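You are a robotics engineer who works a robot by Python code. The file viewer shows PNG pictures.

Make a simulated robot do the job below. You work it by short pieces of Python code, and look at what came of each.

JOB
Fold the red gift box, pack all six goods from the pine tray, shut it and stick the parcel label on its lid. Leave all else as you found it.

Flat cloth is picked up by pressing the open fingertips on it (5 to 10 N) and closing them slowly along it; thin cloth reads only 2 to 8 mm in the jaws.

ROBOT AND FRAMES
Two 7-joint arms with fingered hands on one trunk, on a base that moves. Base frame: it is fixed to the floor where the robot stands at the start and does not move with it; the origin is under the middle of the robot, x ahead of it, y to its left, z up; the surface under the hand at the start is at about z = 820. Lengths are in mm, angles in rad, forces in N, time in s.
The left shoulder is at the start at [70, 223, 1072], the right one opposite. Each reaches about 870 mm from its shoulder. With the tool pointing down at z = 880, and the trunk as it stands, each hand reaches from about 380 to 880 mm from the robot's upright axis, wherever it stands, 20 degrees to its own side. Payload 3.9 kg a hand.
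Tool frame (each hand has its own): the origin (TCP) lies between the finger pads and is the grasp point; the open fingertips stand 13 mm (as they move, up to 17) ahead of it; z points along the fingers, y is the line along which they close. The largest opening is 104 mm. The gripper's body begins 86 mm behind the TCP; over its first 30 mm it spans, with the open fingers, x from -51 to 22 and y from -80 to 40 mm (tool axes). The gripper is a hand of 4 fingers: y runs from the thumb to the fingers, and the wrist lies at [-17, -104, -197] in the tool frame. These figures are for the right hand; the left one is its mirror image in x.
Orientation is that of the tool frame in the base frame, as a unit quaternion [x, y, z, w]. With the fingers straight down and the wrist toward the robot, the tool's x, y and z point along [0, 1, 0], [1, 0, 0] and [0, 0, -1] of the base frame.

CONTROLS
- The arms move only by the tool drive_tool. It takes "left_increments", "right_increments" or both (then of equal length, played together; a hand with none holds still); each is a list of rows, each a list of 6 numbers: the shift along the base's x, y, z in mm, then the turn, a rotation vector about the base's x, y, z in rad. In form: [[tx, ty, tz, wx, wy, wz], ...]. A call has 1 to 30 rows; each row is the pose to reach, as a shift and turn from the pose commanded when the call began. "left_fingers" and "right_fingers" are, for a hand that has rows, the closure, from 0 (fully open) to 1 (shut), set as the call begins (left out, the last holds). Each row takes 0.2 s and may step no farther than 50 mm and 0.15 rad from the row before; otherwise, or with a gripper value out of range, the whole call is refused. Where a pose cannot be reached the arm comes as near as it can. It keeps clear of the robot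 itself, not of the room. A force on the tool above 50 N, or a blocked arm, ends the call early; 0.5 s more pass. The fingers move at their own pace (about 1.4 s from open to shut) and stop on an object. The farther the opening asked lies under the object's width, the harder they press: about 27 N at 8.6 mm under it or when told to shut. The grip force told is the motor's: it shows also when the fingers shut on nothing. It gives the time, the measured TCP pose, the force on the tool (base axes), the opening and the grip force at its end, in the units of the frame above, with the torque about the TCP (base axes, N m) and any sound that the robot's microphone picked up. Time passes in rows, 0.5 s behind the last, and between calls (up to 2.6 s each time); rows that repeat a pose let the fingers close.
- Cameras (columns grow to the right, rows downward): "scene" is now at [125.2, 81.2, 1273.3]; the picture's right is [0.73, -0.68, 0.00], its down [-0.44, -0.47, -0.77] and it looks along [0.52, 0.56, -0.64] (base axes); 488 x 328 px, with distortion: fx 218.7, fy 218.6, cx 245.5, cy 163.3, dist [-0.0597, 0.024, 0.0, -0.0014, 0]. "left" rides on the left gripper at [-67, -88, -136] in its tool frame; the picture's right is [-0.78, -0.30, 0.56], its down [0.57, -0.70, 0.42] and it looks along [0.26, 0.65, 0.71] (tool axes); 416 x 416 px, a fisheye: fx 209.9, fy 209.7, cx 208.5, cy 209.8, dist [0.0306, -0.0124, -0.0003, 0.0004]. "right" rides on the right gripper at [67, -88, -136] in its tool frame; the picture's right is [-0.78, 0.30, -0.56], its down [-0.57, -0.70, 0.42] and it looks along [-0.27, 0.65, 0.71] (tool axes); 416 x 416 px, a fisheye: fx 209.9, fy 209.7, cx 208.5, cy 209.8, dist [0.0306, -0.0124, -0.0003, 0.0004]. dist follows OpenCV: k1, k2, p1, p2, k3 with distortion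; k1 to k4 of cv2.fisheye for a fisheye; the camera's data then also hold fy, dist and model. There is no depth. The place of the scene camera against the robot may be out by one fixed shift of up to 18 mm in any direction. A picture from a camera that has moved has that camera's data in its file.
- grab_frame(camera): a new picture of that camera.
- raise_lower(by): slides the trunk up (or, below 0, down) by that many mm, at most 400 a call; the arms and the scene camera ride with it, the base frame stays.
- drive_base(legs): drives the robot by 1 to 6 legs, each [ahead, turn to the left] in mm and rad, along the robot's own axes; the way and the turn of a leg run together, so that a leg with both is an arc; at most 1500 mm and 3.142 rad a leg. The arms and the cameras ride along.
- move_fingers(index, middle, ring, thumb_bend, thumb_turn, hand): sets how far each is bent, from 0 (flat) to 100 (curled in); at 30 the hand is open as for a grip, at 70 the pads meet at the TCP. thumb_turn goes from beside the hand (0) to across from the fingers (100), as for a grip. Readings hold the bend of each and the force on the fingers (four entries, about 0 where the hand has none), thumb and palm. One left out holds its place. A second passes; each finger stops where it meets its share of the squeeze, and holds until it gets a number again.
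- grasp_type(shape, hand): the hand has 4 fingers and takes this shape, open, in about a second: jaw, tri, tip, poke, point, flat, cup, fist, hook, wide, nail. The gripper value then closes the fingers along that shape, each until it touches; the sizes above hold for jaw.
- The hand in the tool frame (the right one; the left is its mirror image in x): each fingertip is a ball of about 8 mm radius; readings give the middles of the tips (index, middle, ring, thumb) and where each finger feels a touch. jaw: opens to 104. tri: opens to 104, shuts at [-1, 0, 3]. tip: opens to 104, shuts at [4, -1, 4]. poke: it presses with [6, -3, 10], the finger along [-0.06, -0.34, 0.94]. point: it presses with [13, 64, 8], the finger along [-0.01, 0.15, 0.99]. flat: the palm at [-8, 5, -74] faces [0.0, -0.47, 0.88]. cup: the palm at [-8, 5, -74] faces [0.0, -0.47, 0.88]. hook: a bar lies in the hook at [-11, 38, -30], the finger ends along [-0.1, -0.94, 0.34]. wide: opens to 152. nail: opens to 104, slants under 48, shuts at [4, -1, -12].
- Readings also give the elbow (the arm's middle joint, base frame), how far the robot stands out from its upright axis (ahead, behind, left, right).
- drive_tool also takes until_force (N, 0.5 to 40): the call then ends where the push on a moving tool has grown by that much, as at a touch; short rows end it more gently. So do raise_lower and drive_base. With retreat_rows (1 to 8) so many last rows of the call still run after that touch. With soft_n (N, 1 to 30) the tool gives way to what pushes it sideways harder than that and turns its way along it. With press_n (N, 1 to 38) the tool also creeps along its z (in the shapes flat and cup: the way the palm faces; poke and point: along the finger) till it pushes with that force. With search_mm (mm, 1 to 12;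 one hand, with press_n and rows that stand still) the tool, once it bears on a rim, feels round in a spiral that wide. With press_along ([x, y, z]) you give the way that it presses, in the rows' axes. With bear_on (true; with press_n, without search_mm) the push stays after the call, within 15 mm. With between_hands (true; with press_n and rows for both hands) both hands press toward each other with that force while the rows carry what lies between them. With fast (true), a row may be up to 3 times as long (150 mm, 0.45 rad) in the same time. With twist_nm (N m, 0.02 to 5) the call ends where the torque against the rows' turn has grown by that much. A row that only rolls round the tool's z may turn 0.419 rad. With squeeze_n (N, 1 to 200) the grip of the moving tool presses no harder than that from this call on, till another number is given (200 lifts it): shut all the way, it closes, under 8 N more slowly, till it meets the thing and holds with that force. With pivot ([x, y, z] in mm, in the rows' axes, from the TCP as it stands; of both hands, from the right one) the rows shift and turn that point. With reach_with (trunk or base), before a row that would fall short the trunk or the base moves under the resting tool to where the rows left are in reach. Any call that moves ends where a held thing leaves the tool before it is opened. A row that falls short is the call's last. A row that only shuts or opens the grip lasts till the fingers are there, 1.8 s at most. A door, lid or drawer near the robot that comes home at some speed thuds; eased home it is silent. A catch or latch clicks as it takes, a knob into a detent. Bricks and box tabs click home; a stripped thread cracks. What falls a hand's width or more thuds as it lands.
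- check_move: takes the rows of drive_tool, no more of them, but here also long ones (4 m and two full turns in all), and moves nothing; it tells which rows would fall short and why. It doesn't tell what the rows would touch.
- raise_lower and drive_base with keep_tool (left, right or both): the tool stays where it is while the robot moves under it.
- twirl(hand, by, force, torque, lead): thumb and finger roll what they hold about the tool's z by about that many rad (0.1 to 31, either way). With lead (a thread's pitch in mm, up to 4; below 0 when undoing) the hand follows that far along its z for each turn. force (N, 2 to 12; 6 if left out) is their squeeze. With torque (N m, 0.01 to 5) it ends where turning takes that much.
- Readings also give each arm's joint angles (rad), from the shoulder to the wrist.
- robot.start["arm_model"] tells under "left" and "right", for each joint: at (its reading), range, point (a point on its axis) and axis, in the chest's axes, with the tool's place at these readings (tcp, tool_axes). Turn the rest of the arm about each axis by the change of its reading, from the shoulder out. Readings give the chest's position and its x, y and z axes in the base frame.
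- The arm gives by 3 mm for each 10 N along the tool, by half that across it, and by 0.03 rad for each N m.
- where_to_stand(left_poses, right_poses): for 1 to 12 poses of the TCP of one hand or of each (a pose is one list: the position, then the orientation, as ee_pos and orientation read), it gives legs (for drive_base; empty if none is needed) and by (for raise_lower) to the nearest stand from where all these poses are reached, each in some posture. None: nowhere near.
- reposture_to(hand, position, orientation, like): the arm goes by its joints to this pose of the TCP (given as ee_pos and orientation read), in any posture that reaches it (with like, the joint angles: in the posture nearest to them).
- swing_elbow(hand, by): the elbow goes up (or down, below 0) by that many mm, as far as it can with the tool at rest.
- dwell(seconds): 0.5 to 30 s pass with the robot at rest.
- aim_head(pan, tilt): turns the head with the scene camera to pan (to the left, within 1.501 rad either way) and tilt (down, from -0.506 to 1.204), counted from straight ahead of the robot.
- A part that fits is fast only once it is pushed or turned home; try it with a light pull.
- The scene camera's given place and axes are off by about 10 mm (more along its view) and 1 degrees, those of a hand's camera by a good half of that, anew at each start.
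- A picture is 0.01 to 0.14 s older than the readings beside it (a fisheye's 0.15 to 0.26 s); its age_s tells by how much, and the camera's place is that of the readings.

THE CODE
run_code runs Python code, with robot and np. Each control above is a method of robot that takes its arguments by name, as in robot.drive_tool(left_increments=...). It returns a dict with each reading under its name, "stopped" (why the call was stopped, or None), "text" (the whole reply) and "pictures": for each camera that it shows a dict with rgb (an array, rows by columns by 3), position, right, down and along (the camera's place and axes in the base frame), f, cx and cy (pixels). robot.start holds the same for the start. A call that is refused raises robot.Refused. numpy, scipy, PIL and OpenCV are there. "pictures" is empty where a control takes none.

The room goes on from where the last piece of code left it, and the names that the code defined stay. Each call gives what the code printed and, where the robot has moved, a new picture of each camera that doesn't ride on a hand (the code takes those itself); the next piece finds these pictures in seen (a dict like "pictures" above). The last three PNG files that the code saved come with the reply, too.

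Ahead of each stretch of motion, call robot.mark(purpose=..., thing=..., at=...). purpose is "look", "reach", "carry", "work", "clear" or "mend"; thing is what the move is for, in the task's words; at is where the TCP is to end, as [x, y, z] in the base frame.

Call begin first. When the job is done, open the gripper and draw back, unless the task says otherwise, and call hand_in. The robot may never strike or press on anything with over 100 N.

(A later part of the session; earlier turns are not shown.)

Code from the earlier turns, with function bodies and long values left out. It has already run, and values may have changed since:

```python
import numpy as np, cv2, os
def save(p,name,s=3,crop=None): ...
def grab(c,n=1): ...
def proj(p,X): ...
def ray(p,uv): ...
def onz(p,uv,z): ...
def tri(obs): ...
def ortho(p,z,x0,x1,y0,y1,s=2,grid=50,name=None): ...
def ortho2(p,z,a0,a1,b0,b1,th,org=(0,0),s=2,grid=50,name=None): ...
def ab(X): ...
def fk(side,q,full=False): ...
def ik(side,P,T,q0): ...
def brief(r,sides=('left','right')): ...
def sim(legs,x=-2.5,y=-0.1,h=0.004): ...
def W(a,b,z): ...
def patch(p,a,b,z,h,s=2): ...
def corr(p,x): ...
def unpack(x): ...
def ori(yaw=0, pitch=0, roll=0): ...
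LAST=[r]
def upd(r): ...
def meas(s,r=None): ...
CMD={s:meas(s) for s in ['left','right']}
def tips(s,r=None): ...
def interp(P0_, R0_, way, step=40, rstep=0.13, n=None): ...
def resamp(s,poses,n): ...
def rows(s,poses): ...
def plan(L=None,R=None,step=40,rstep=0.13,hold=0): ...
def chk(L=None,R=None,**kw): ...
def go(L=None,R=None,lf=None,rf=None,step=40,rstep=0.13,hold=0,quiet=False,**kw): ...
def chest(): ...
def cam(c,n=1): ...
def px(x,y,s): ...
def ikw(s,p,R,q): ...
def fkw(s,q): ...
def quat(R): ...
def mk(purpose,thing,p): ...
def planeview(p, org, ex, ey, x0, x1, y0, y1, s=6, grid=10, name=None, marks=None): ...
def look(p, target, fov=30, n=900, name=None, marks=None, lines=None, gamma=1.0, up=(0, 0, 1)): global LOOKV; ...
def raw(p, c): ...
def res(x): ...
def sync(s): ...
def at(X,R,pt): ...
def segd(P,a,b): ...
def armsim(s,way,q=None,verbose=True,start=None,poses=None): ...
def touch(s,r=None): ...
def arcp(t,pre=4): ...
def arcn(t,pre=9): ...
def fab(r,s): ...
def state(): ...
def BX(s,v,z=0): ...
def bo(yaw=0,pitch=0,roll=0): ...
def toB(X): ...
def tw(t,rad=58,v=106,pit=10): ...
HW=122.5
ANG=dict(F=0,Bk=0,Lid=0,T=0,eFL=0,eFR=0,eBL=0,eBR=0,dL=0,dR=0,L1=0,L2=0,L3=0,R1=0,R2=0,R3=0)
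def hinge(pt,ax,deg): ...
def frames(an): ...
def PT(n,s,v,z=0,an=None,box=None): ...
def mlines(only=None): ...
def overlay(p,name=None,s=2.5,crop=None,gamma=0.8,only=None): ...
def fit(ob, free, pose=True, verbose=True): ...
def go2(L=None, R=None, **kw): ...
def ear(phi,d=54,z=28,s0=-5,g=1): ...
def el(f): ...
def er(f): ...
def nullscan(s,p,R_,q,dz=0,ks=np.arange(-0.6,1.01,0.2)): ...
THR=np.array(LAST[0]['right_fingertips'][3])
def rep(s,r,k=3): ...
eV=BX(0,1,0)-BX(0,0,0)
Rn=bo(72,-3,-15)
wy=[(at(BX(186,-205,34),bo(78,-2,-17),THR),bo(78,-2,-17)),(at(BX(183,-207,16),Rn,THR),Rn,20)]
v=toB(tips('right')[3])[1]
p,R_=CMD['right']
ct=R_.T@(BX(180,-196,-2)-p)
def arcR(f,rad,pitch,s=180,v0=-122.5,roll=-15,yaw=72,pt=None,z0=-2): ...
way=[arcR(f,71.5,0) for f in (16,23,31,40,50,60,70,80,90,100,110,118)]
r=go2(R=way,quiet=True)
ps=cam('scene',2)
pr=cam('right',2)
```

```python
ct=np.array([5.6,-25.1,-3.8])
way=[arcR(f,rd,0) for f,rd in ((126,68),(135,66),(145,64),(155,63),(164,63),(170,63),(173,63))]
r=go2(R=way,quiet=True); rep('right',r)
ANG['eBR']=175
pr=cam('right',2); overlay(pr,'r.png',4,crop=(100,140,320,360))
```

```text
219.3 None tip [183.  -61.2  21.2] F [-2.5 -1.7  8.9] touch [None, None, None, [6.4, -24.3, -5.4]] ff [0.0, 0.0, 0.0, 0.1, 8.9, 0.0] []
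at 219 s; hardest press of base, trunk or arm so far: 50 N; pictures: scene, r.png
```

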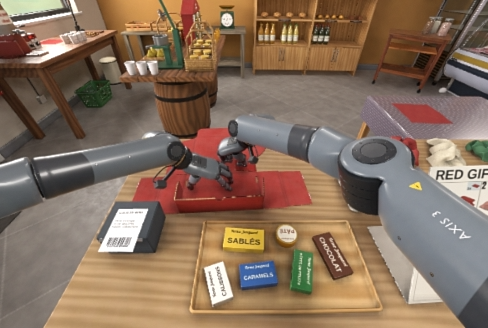

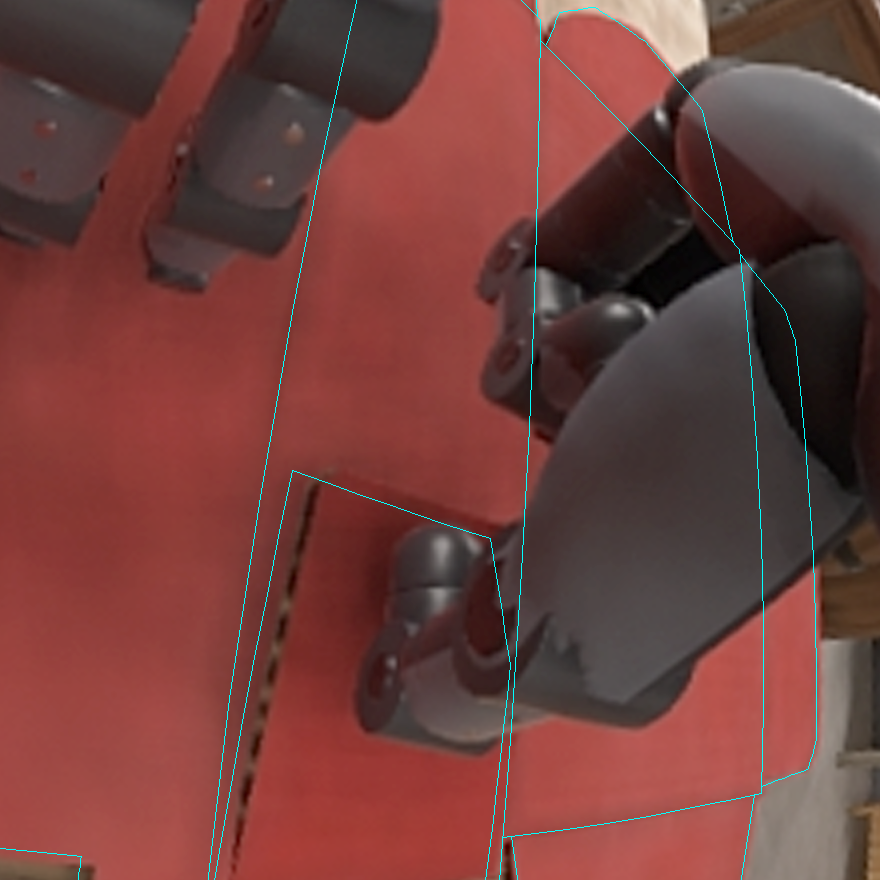

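```python
qn=np.array(LAST[0]['right_joint angles']); print(qn,ab(LAST[0]['right_elbow']))
back=[arcR(f,rd,0) for f,rd in ((160,63),(140,64),(120,66),(100,72))]+[(at(BX(165,-150,100),bo(78,-2,-10),ct),bo(78,-2,-10))]
q1=armsim('right',back)
for yw,rl in ((74,-14),(80,-8),(100,8),(106,12)):
    Rw=bo(yw,-3,rl); w=[(at(BX(80,-284,40),Rw,THR),Rw),(at(BX(80,-280,7),Rw,THR),Rw)]
    print(yw,rl); q=armsim('right',w,q=q1,start=back[-1],verbose=0); nullscan('right',*w[-1],q,ks=[-0.6,-0.4,-0.2,0])
```

```text
[ 1.497  0.241 -1.635  0.677  2.114 -0.634 -0.901] [ 429.8   14.4 1129.5]
[790. 234. 840.] e0 el[ 425.   -0. 1140.] wr[ 729.  142. 1034.] card175 [ 1.52  0.29 -1.65  0.74  2.12 -0.63 -0.87]
[790. 224. 859.] e0 el[ 427.  -16. 1156.] wr[ 730.  132. 1054.] card167 [ 1.56  0.35 -1.67  0.82  2.13 -0.64 -0.85]
[791. 208. 875.] e0 el[ 427.  -33. 1168.] wr[ 730.  116. 1070.] card159 [ 1.58  0.42 -1.67  0.89  2.14 -0.64 -0.84]
[792. 187. 889.] e0 el[ 426.  -51. 1179.] wr[ 731.   95. 1083.] card151 [ 1.59  0.49 -1.67  0.95  2.15 -0.66 -0.85]
[784. 168. 904.] e0 el[ 424.  -63. 1184.] wr[ 737.   74. 1101.] card145 [ 1.59  0.54 -1.61  0.94  2.19 -0.78 -0.94]
[776. 148. 919.] e0 el[ 423.  -72. 1188.] wr[ 744.   54. 1119.] card142 [ 1.59  0.57 -1.57  0.92  2.23 -0.9  -1.02]
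74 -14
-0.6 el [ 401. -106. 1257.] [ 498.  -87. 1203.] wr [ 647.  -67. 1016.] card 106 [ 1.86  0.73 -2.4   1.31  3.28 -0.46 -1.73] 0.0
-0.4 el [ 392. -142. 1242.] [ 486. -112. 1189.] wr [ 647.  -67. 1016.] card 86 [ 1.77  0.86 -2.2   1.4   2.83 -0.42 -1.44] 0.0
-0.2 el [ 381. -173. 1219.] [ 474. -135. 1168.] wr [ 647.  -67. 1016.] card 62 [ 1.64  0.96 -2.    1.48  2.42 -0.43 -1.15] 0.0
0 el [ 370. -196. 1192.] [ 464. -152. 1145.] wr [ 647.  -67. 1016.] card 39 [ 1.5   1.02 -1.8   1.53  2.12 -0.49 -0.98] 0.0
80 -8
-0.6 el [ 403. -118. 1234.] [ 504.  -98. 1187.] wr [ 672.  -73. 1018.] card 101 [ 1.77  0.76 -2.26  1.21  3.06 -0.66 -1.63] 0.0
-0.4 el [ 395. -147. 1218.] [ 495. -119. 1173.] wr [ 672.  -73. 1018.] card 81 [ 1.67  0.85 -2.06  1.28  2.75 -0.65 -1.45] 0.0
-0.2 el [ 386. -170. 1196.] [ 486. -137. 1155.] wr [ 672.  -73. 1018.] card 59 [ 1.55  0.93 -1.86  1.33  2.48 -0.68 -1.29] 0.0
0 el [ 377. -188. 1171.] [ 477. -151. 1134.] wr [ 672.  -73. 1018.] card 38 [ 1.42  0.97 -1.66  1.37  2.25 -0.73 -1.17] 0.0
100 8
-0.6 el [ 425.  -59. 1151.] [ 536.  -57. 1130.] wr [ 745.  -64. 1013.] card 108 [ 1.54  0.48 -2.09  0.56  2.92 -1.38 -1.71] 0.0
-0.4 el [ 422.  -75. 1148.] [ 533.  -71. 1125.] wr [ 745.  -64. 1013.] card 93 [ 1.5   0.54 -1.89  0.62  2.72 -1.37 -1.64] 0.0
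-0.2 el [ 419.  -90. 1139.] [ 529.  -83. 1116.] wr [ 745.  -64. 1013.] card 78 [ 1.43  0.58 -1.69  0.68  2.52 -1.38 -1.58] 0.0
0 el [ 415. -102. 1127.] [ 525.  -92. 1104.] wr [ 745.  -64. 1013.] card 63 [ 1.36  0.61 -1.49  0.73  2.32 -1.41 -1.52] 0.0
106 12
-0.6 el [ 422.  -37. 1109.] [ 533.  -45. 1088.] wr [ 759.  -53. 1010.] card 110 [ 1.36  0.37 -1.36  0.33  2.18 -1.64 -1.67] 1.9
-0.4 el [ 421.  -40. 1104.] [ 531.  -47. 1081.] wr [ 760.  -53. 1010.] card 107 [ 1.32  0.37 -1.17  0.35  1.99 -1.67 -1.64] 1.4
-0.2 el [ 419.  -40. 1098.] [ 530.  -47. 1074.] wr [ 761.  -53. 1010.] card 107 [ 1.29  0.36 -0.97  0.36  1.79 -1.7  -1.63] 1.0
0 el [ 418.  -39. 1093.] [ 528.  -44. 1066.] wr [ 761.  -53. 1010.] card 110 [ 1.26  0.33 -0.77  0.36  1.59 -1.73 -1.62] 0.8
at 219 s; hardest press of base, trunk or arm so far: 50 N; pictures: none, as the robot has not moved
```

```python
Rw=bo(103,-1,8)
w=[(at(BX(100,-250,75),bo(96,-1,3),THR),bo(96,-1,3)),(at(BX(80,-288,45),Rw,THR),Rw)]
q=armsim('right',w,q=q1,start=back[-1],verbose=2)
armsim('right',[(at(BX(80,-280,7),Rw,THR),Rw)],q=q,start=w[-1])
r=chk(R=back+w+[(at(BX(80,-284,7),Rw,THR),Rw)])
mk('reach','inner wall of the right wing of the gift box',w[-1][0])
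r=go2(R=back+w,quiet=True); rep('right',r); print(r['right_joint angles'],ab(r['right_elbow'])); armsim('right',[(at(BX(80,-280,7),Rw,THR),Rw)])
ANG['eBR']=85
ps=cam('scene',2); pr=cam('right',2); overlay(pr,'r.png',2.4); overlay(ps,'s.png',2.5)
```

```text
[752. 115. 907.] e0 el[ 419.  -93. 1181.] wr[ 744.   18. 1108.] card121 [ 1.55  0.64 -1.52  0.94  2.29 -1.03 -1.15]
[727.  83. 896.] e0 el[ 415. -109. 1173.] wr[ 745.  -15. 1096.] card103 [ 1.5   0.68 -1.49  0.92  2.33 -1.17 -1.28]
[702.  50. 885.] e0 el[ 412. -119. 1164.] wr[ 745.  -45. 1082.] card86 [ 1.46  0.71 -1.47  0.89  2.36 -1.32 -1.39]
[691.  30. 870.] e0 el[ 412. -116. 1154.] wr[ 748.  -60. 1066.] card76 [ 1.43  0.69 -1.47  0.83  2.36 -1.4  -1.47]
[680.  11. 855.] e0 el[ 414. -111. 1144.] wr[ 750.  -75. 1049.] card67 [ 1.4   0.66 -1.46  0.75  2.35 -1.49 -1.54]
[679.  18. 817.] e0 el[ 417.  -91. 1121.] wr[ 749.  -67. 1011.] card68 [ 1.35  0.57 -1.46  0.64  2.32 -1.48 -1.6 ]
every row is in reach
right fingertips at the last pose, as now bent (base frame): [[625.0, 270.0, 872.0], [638.0, 282.0, 858.0], [656.0, 291.0, 863.0], [643.0, 251.0, 829.0]]
224.4 None tip [  80.4 -283.8   42.5] F [-0.3  0.3  0.2] touch None ff [0.0, 0.1, 0.0, 0.0, 0.1, 0.1] []
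[1.393, 0.679, -1.456, 0.799, 2.342, -1.468, -1.531] [ 418.6 -114.4 1143.9]
[679.  18. 817.] e0 el[ 417.  -94. 1122.] wr[ 749.  -67. 1011.] card66 [ 1.35  0.58 -1.45  0.66  2.31 -1.47 -1.59]
at 225 s; hardest press of base, trunk or arm so far: 50 N; pictures: scene, r.png, s.png
```

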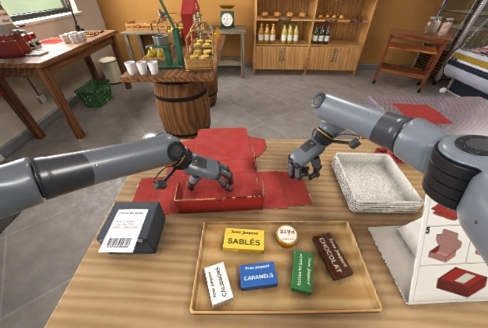

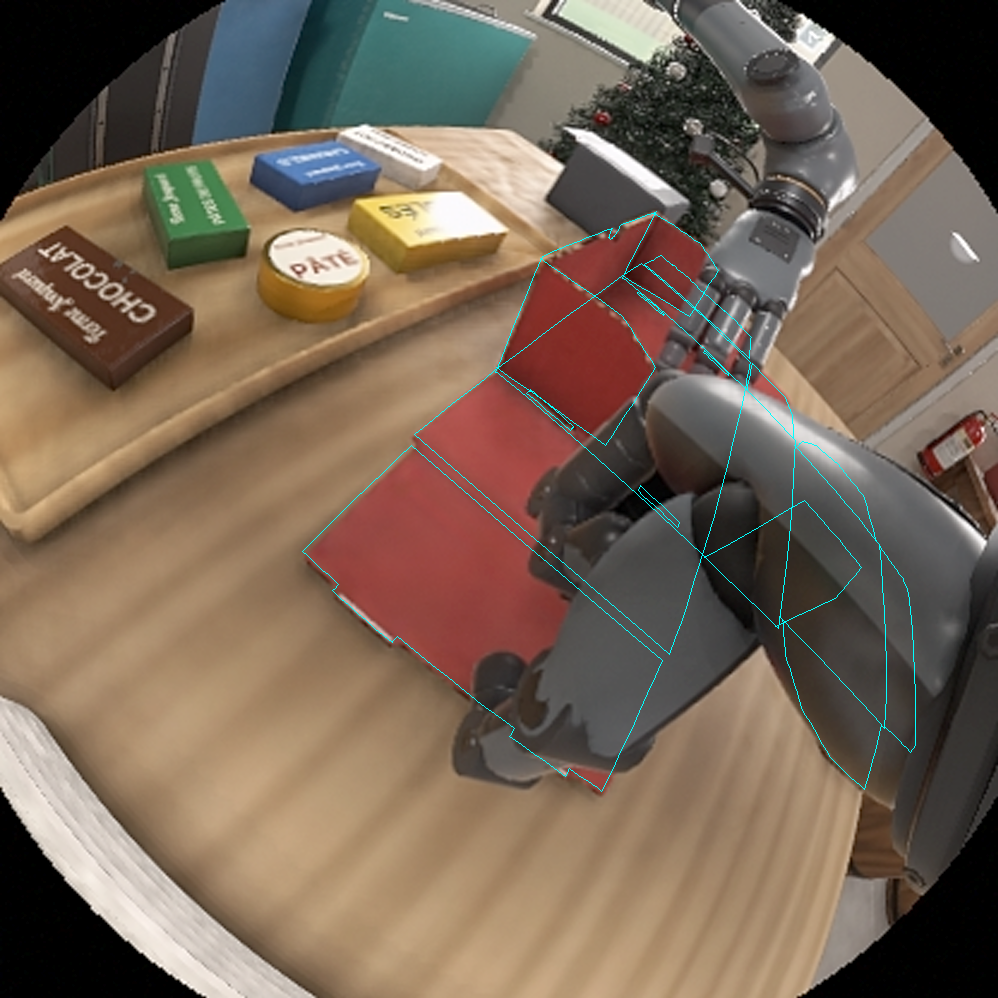

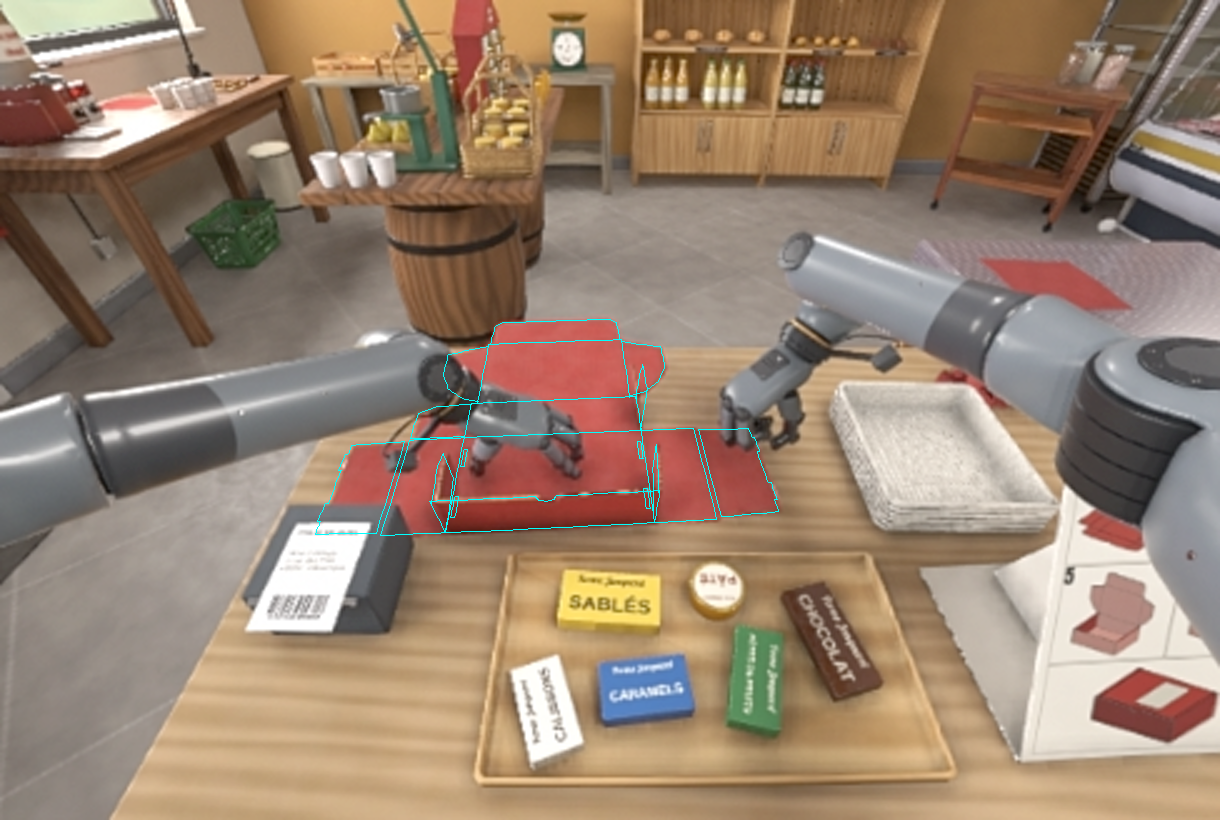

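```python
r=upd(robot.swing_elbow(hand='right',by=25)); print(r['right_joint angles'],ab(r['right_elbow'])); rep('right',r); rep('left',r); print([l for l in r['text'].split('\n') if 'still pressing' in l])
armsim('right',[(at(BX(80,-280,7),Rw,THR),Rw)])
e=toB(tips('right')[3])-toB(CMD['right'][0]+CMD['right'][1]@THR); print(e)
r=go(R=[(at(BX(80,-286-e[1],17),Rw,THR),Rw,20)],quiet=True); rep('right',r)
r=go(R=[(CMD['right'][0]+[0,0,-(toB(tips('right')[3])[2]-2)],Rw,3)],until_force=2,quiet=True); rep('right',r); print(r['right_fingertips'][3],ab(r['right_elbow']))
pr=cam('right',4); overlay(pr,'r.png',4,crop=(100,140,320,360))
```

```text
[1.524, 0.635, -1.785, 0.733, 2.644, -1.426, -1.632] [ 423.7  -95.9 1166.6]
227.7 None tip [  80.6 -283.8   42.8] F [ 0.3 -0.7  0. ] touch None ff [0.0, 0.0, 0.1, 0.1, 0.0, 0.0] []
227.7 None tip [88.5 95.4  7.6] F [-2.   2.6 29.5] touch [[-14.0, 60.4, 6.9], None, None, [-4.5, -69.2, 7.4]] ff [10.0, 0.0, 0.0, 0.1, 18.7, 0.1] []
['left_still pressing with: 28']
[679.  18. 817.] e0 el[ 423.  -76. 1137.] wr[ 749.  -67. 1011.] card86 [ 1.45  0.53 -1.76  0.59  2.61 -1.44 -1.68]
[ 0.6  4.2 -2.2]
228.7 None tip [  79.5 -286.5   14.4] F [ 0.5  0.7 -0.2] touch None ff [0.1, 0.0, 0.0, 0.1, 0.0, 0.0] []
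230.4 stopped in row 5 (right hand): the force tip [  81.  -285.6    5.4] F [ 0.6  0.2 -1.1] touch None ff [0.0, 0.0, 0.0, 0.0, 0.0, 0.1] []
[0.6, -30.3, -12.4] [ 422.7  -90.7 1125. ]
at 231 s; hardest press of base, trunk or arm so far: 50 N; pictures: scene, r.png
```

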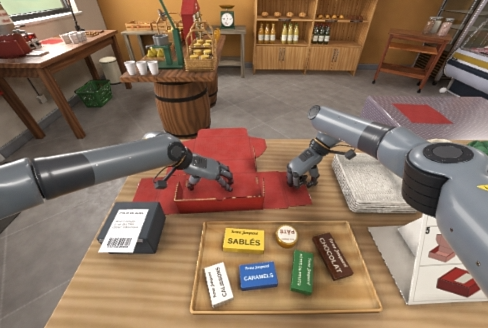

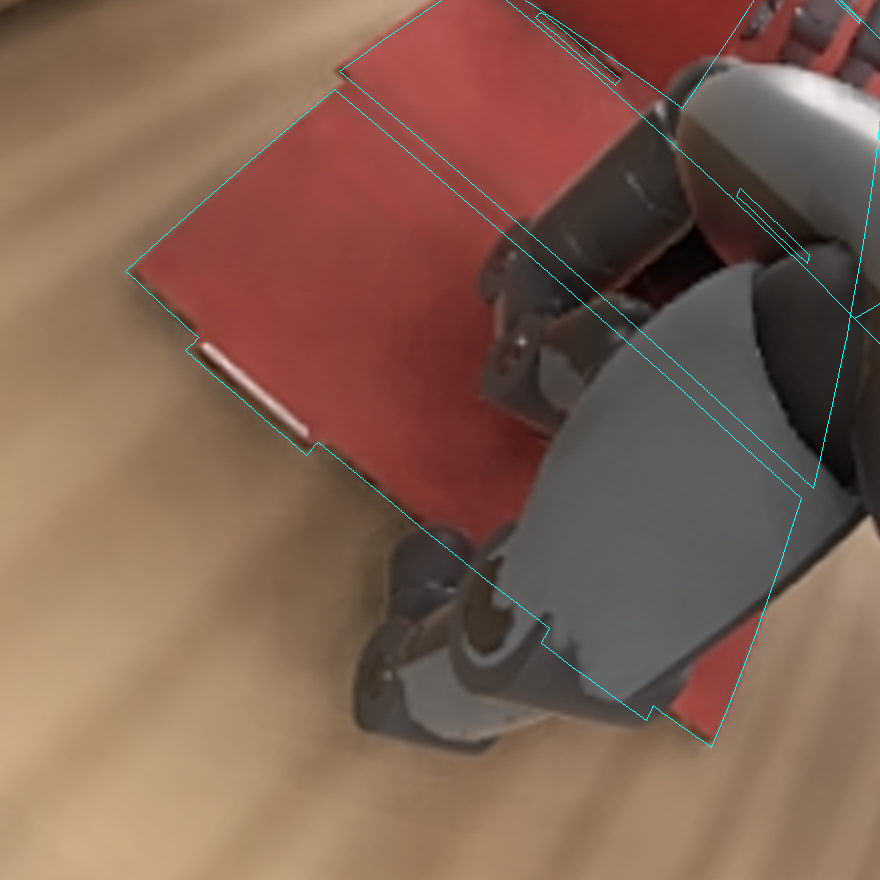

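```python
mk('work','inner wall of the right wing: crease it',at(BX(80,-190,78),Rw,THR))
r=go(R=[(CMD['right'][0]+18*eV,Rw,3)],hold=2,press_n=3,press_along=[0,0,-1],quiet=True); rep('right',r); print(r['right_fingertips'][3],ab(r['right_elbow'])); rep('left',r)
pr=cam('right',4); overlay(pr,'r.png',4,crop=(100,140,320,360))
```

```text
232.7 None tip [  79.9 -280.4    6.8] F [  0.1 -16.2   4.9] touch [None, None, None, [-2.1, -29.7, -2.2]] ff [0.0, 0.0, 0.0, 0.1, 18.8, 0.0] []
[3.0, -34.5, -10.6] [ 423.9  -92.6 1129.9]
232.7 None tip [88.9 95.   6.6] F [-0.9  5.7 28.1] touch [[-14.1, 61.5, 6.7], [6.9, 63.0, 12.0], None, [-4.0, -68.1, 7.4]] ff [7.9, 1.2, 0.1, 0.0, 19.1, 0.1] []
at 233 s; hardest press of base, trunk or arm so far: 50 N; pictures: scene, r.png
```

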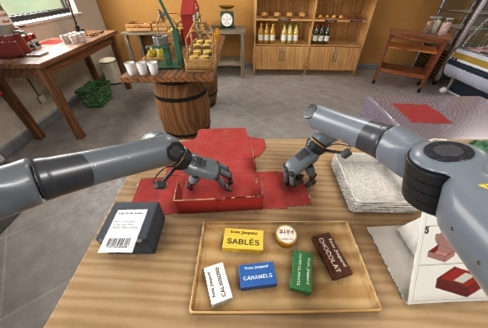

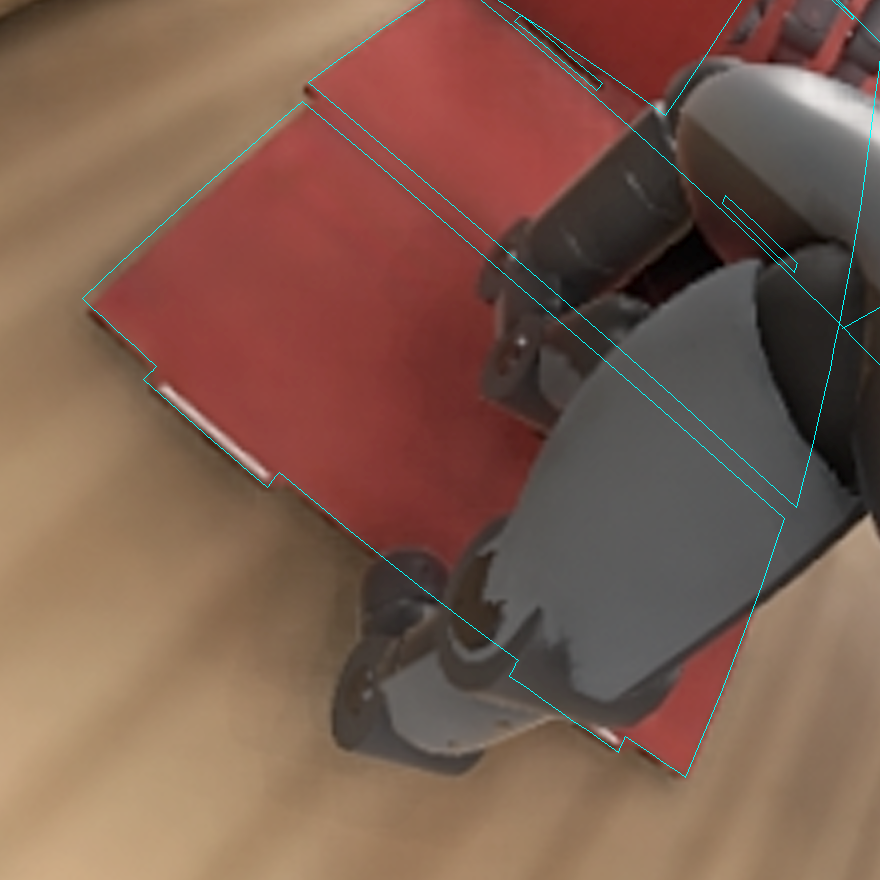

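```python
p,R_=CMD['right']; ct=R_.T@(BX(80,-274.5,-2)-p); print(ct)
def arcW(f,rad,pitch=0): return arcR(f,rad,pitch,s=80,v0=-200,roll=8,yaw=103)
way=[arcW(1,74.5,-1),arcW(3,74.2,-1),arcW(6,74,-0.5),arcW(10,74,0),arcW(14,74,0)]
r=go2(R=way,quiet=True); rep('right',r); print(r['right_fingertips'][3],ab(r['right_elbow']))
ANG['R2']=7; ANG['R3']=7
pr=cam('right',2); overlay(pr,'r.png',4,crop=(100,140,320,360))
```

```text
[  0.79811223 -28.49633106  -2.51648138]
236.3 None tip [  80.7 -279.7   23. ] F [  1.5 -14.4   2.5] touch [None, None, None, [-1.8, -30.7, -1.3]] ff [0.0, 0.1, 0.1, 0.0, 14.4, 0.0] []
[3.2, -35.0, -10.6] [ 420.8  -96.8 1140.3]
at 236 s; hardest press of base, trunk or arm so far: 50 N; pictures: scene, r.png
```

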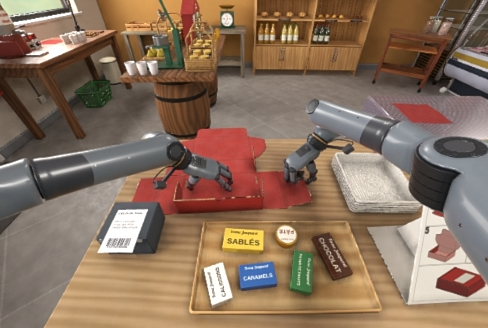

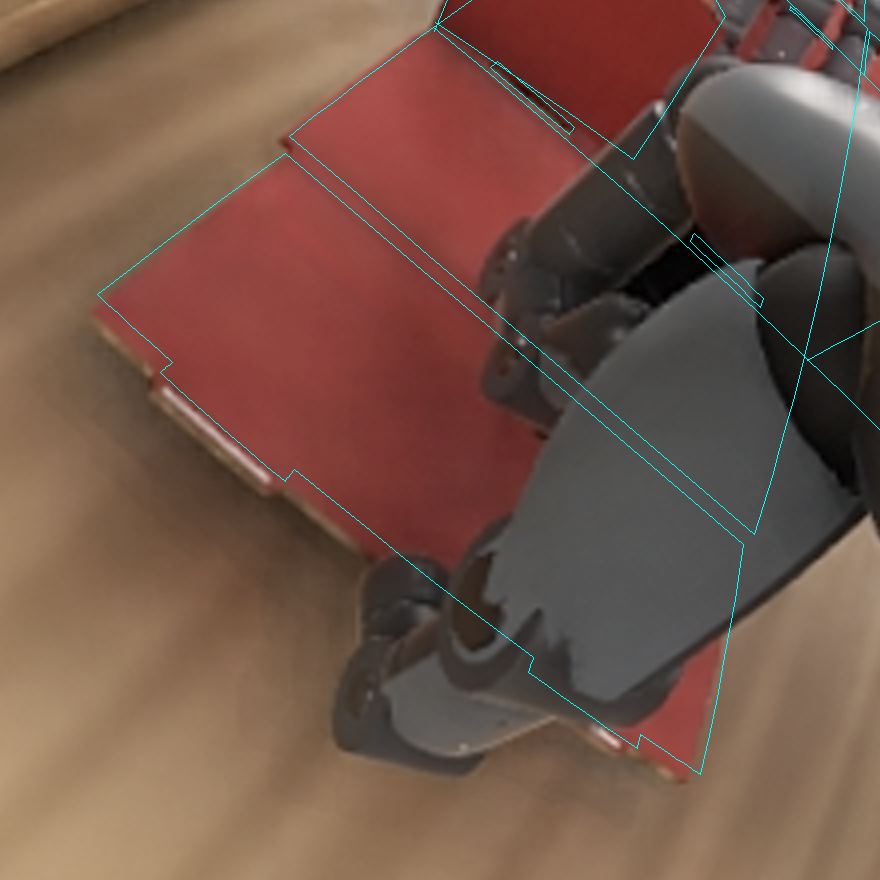

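```python
way=[arcW(f,rd) for f,rd in ((20,74),(27,74),(34,74),(42,74),(50,74),(58,74),(66,74),(74,74),(82,74))]
r=go2(R=way,quiet=True); rep('right',r); print(r['right_fingertips'][3],ab(r['right_elbow']))
ANG['R2']=41; ANG['R3']=41
ps=cam('scene',4); pr=cam('right',4); overlay(pr,'r.png',4,crop=(80,120,300,340)); overlay(ps,'s.png',6,crop=(200,120,350,230))
```

```text
240.7 None tip [  79.2 -202.    81. ] F [ 0.8 -3.   0.9] touch [None, None, None, [-4.0, -24.0, -4.6]] ff [0.0, 0.0, 0.0, 0.1, 1.8, 0.1] []
[1.7, -29.0, -13.1] [ 423.4  -90.1 1172.7]
at 241 s; hardest press of base, trunk or arm so far: 50 N; pictures: scene, r.png, s.png
```

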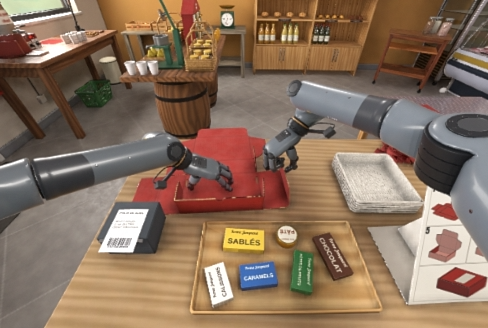

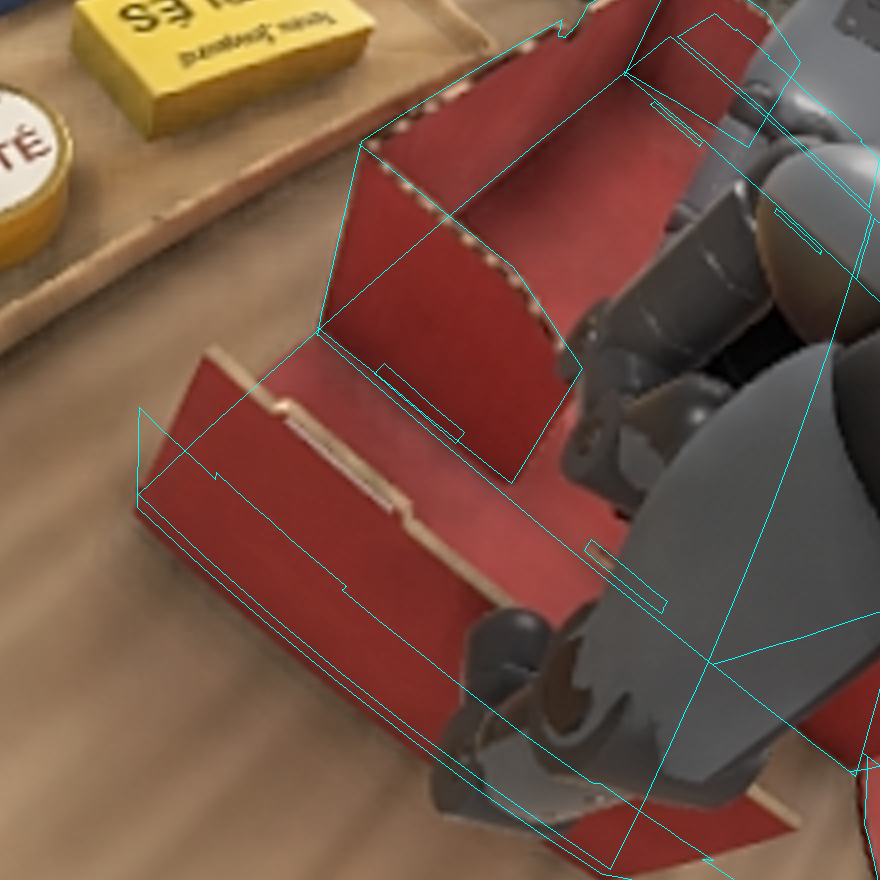

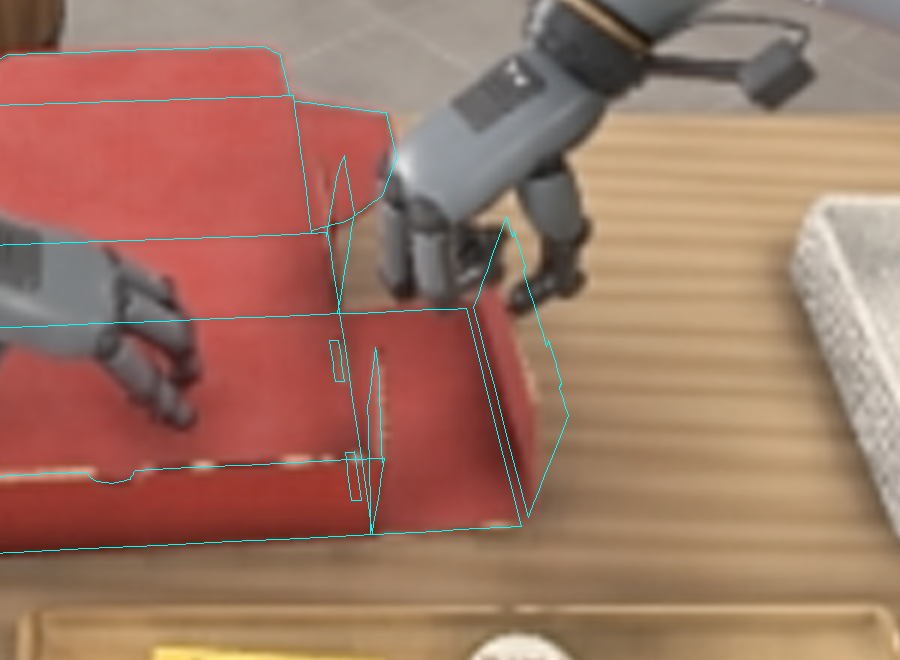

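```python
Rp=bo(92,0,6)
mk('reach','inner wall of the right wing',BX(84,-210,47))
w=[(BX(82,-186,60),bo(99,0,7)),(BX(84,-210,47),Rp)]
armsim('right',w,verbose=2)
r=go2(R=w,step=15,quiet=True); rep('right',r); print(ab(r['right_elbow']))
r=upd(robot.grasp_type(shape='jaw',hand='right')); print(toB(tips('right')))
ANG['R2']=28; ANG['R3']=28; ANG['eBR']=100
ps=cam('scene',4); pr=cam('right',4); overlay(pr,'r.png',4,crop=(80,120,300,340)); overlay(ps,'s.png',6,crop=(200,120,350,230))
```

```text
[685.  84. 882.] e0 el[ 419.  -96. 1168.] wr[ 747.  -10. 1075.] card105 [ 1.5   0.63 -1.54  0.86  2.45 -1.35 -1.39]
[689.  60. 870.] e0 el[ 411. -124. 1170.] wr[ 735.  -41. 1063.] card86 [ 1.48  0.73 -1.57  0.96  2.46 -1.24 -1.33]
242.2 None tip [  83.8 -230.2   58.9] F [-0.  -0.6  0.1] touch [None, None, None, [0.8, -23.4, -16.6]] ff [0.0, 0.0, 0.0, 0.0, 0.8, 0.0] []
[ 413.6 -125.4 1164.3]
[[  68.7 -148.4   42. ]
 [  91.7 -147.3   40.4]
 [ 114.6 -149.7   39.8]
 [  85.1 -261.1   44.6]]
at 244 s; hardest press of base, trunk or arm so far: 50 N; pictures: scene, r.png, s.png
```

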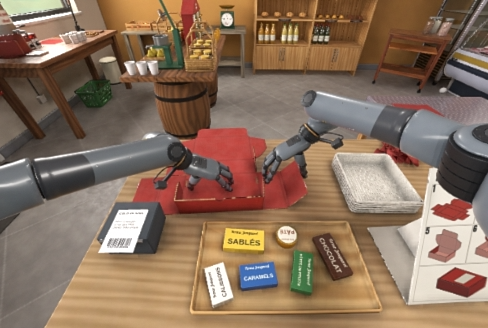

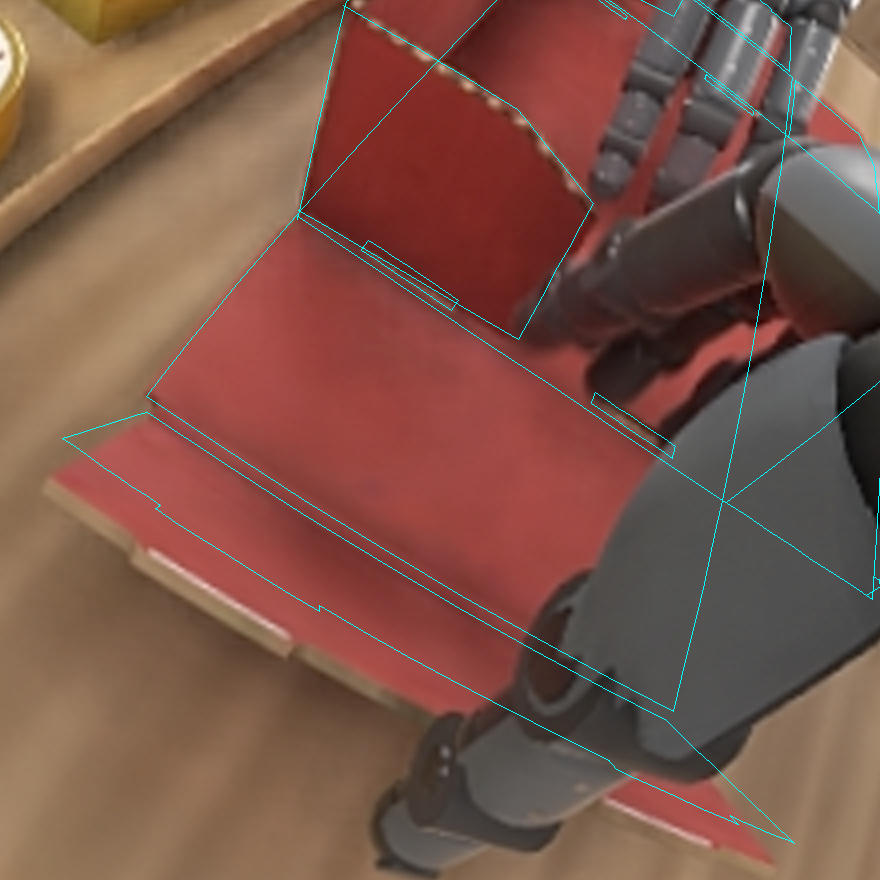

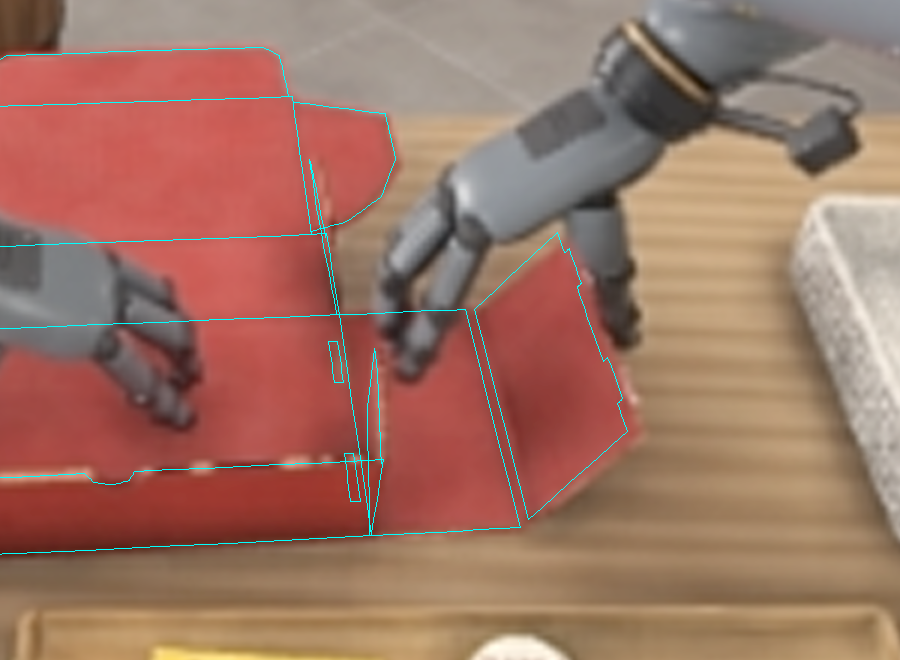

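```python
r=go(R=[(BX(84,-210,45),Rp),(BX(84,-208,46),Rp),(BX(84,-207,48),Rp)],rf=1,hold=5,squeeze_n=14,quiet=True); rep('right',r); print(r['right_gripper_width'],r['right_gripper_force'],toB(tips('right')))
ANG['R2']=42; ANG['R3']=42
ps=cam('scene',4); pr=cam('right',4); overlay(pr,'r.png',4,crop=(80,120,300,340)); overlay(ps,'s.png',6,crop=(200,120,350,230))
```

```text
247.6 None tip [  85.  -260.6   46. ] F [ 0.1 -0.2  0.1] touch None ff [0.0, 0.0, 0.0, 0.1, 0.2, 0.0] []
66.3 0.1 [[  72.4 -171.7   45. ]
 [  93.3 -170.1   42.2]
 [ 113.7 -172.    43.5]
 [  85.  -260.6   46. ]]
at 248 s; hardest press of base, trunk or arm so far: 50 N; pictures: scene, r.png, s.png
```

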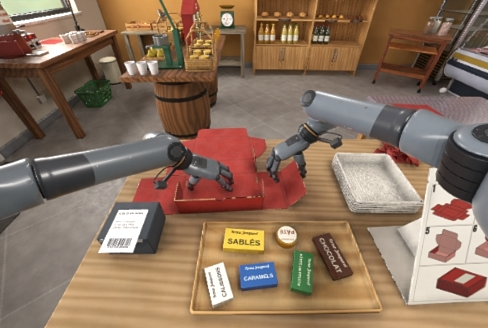

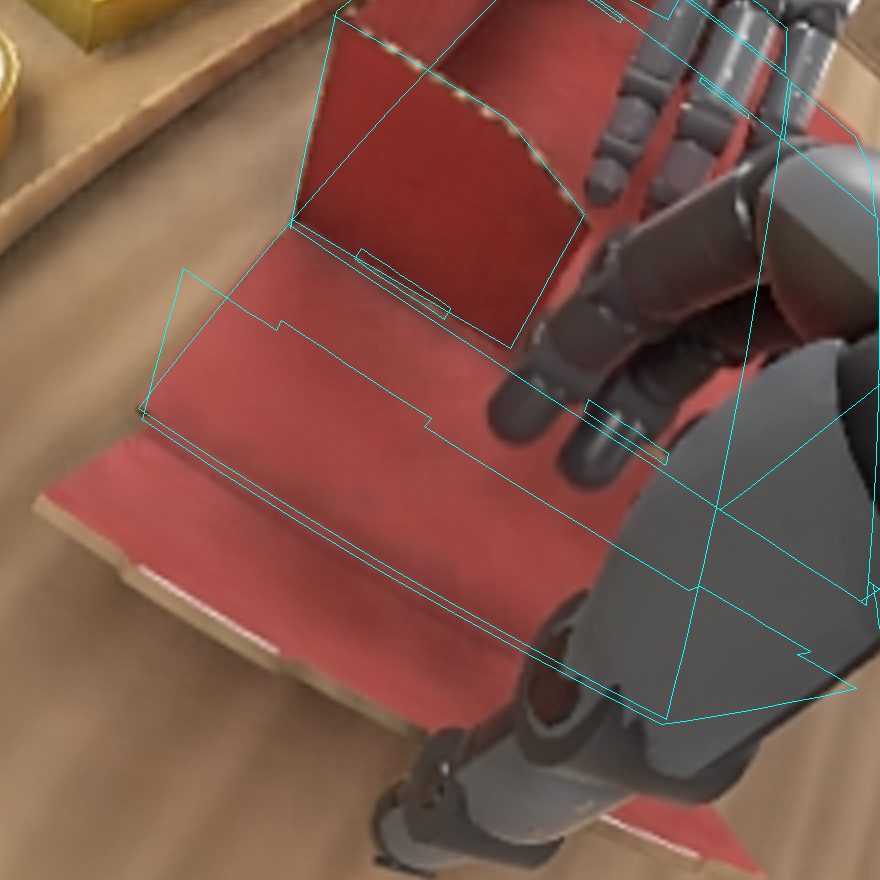

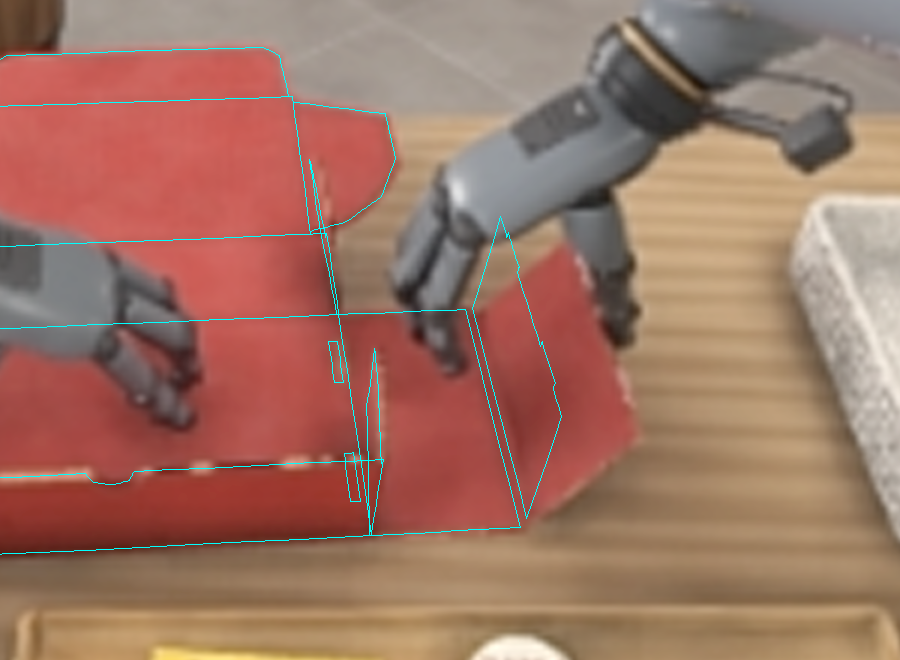

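```python
r=go(R=[(BX(84,-185,48),Rp,8)],hold=2,quiet=True); rep('right',r); print(r['right_gripper_width'],r['right_gripper_force'],r['right_fingertips'],r['right_bend'],toB(tips('right')))
ps=cam('scene',4); pr=cam('right',4); overlay(pr,'r.png',4,crop=(80,120,300,340)); overlay(ps,'s.png',6,crop=(200,120,350,230))
```

```text
251.4 None tip [  82.2 -199.8   44.4] F [ 0.4 -3.1  0.5] touch [[7.6, -11.3, -1.3], None, None, [-0.4, -16.2, 3.3]] ff [3.8, 0.1, 0.0, 0.1, 7.2, 0.0] []
4.2 14.4 [[5.9, -6.3, 1.2], [-10.7, -4.8, 0.7], [-29.2, -0.2, 0.2], [0.7, -22.0, 2.0]] [73.0, 73.0, 72.0, 60.0, 100.0] [[  76.5 -184.3   45.7]
 [  93.  -182.2   44.5]
 [ 111.3 -177.    43.1]
 [  82.2 -199.8   44.4]]
at 252 s; hardest press of base, trunk or arm so far: 50 N; pictures: scene, r.png, s.png
```

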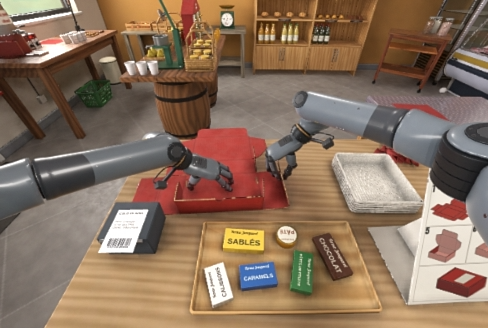

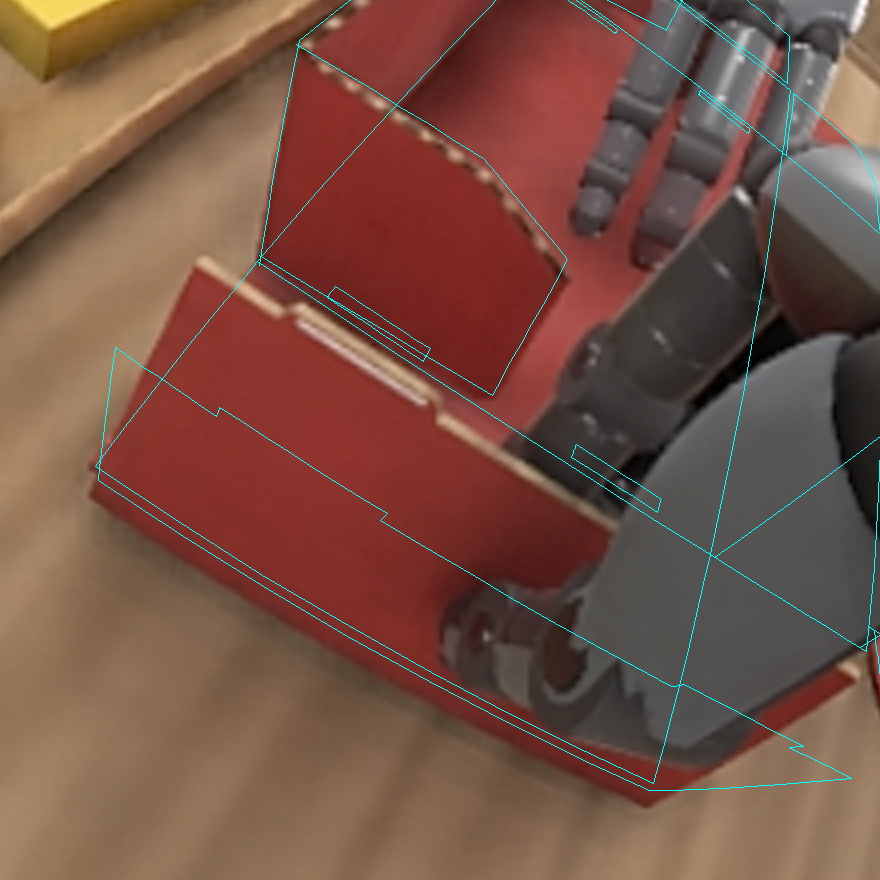

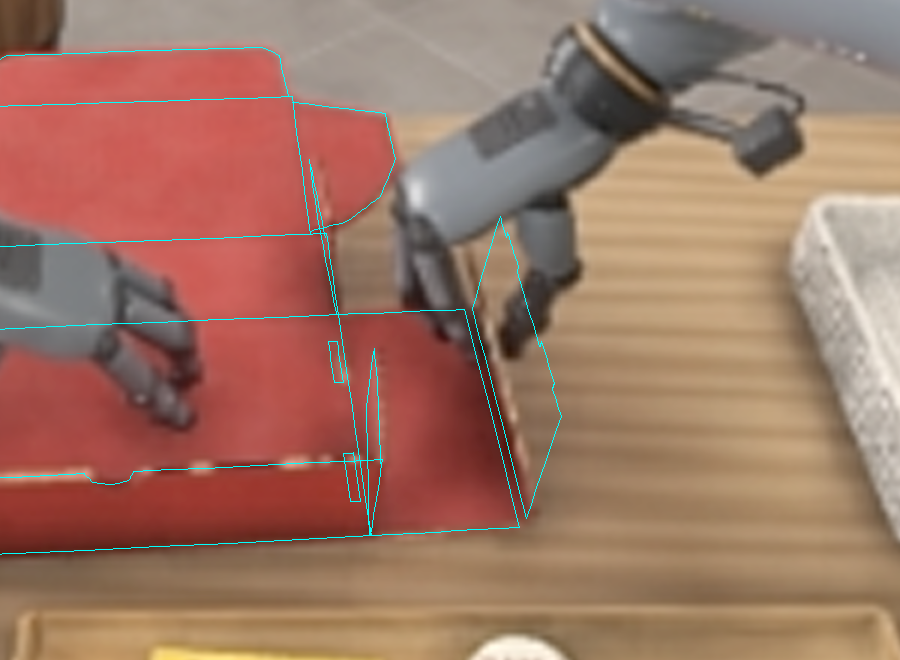

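```python
mk('work','right side wall of the gift box: fold it up',BX(84,-105,112))
r=go(R=[(BX(84,-186,49),Rp)],hold=2,rf=1,squeeze_n=24,quiet=True); rep('right',r); print(r['right_fingertips'])
ft=np.array(r['right_fingertips']); pin=(ft[0]+ft[3])/2
pB=toB(CMD['right'][0]+CMD['right'][1]@pin); print(pin,pB, toB(tips('right'))[[0,3]].mean(0))
def wing(beta,theta,rr,pitch,g=-1,s=82,yaw=92,roll=6,pt=None,Lo=76):
    b_,t_=np.radians(beta),np.radians(theta); R_=bo(-g*yaw,pitch,-g*roll)
    v=HW+Lo*np.cos(b_)+rr*np.cos(t_); z=-1+Lo*np.sin(b_)+rr*np.sin(t_)
    return (at(BX(s,g*v,z),R_,pin if pt is None else pt),R_)
for b_,t_ in ((0,100),(30,102),(60,112),(82,126)): print(toB(wing(b_,t_,47,0,pt=[0,0,0])[0]))
```

```text
252.9 None tip [  83.3 -200.1   44.5] F [-0.5 -3.7  0.8] touch [[5.8, -11.3, -1.0], [-11.9, -11.7, -0.6], None, [1.1, -15.3, 2.5]] ff [10.8, 1.8, 0.0, 0.0, 16.6, 0.1] []
[[5.9, -6.3, 1.2], [-10.7, -6.0, 0.3], [-29.2, -0.2, 0.2], [0.8, -21.0, 2.2]]
[  3.35 -13.65   1.7 ] [  81.  -199.8   47.7] [  80.55 -192.8    45.25]
[  82.  -190.3   45.3]
[  82.  -178.5   83. ]
[  82.  -142.9  108.4]
[  82.  -105.5  112.3]
at 253 s; hardest press of base, trunk or arm so far: 50 N; pictures: scene
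```

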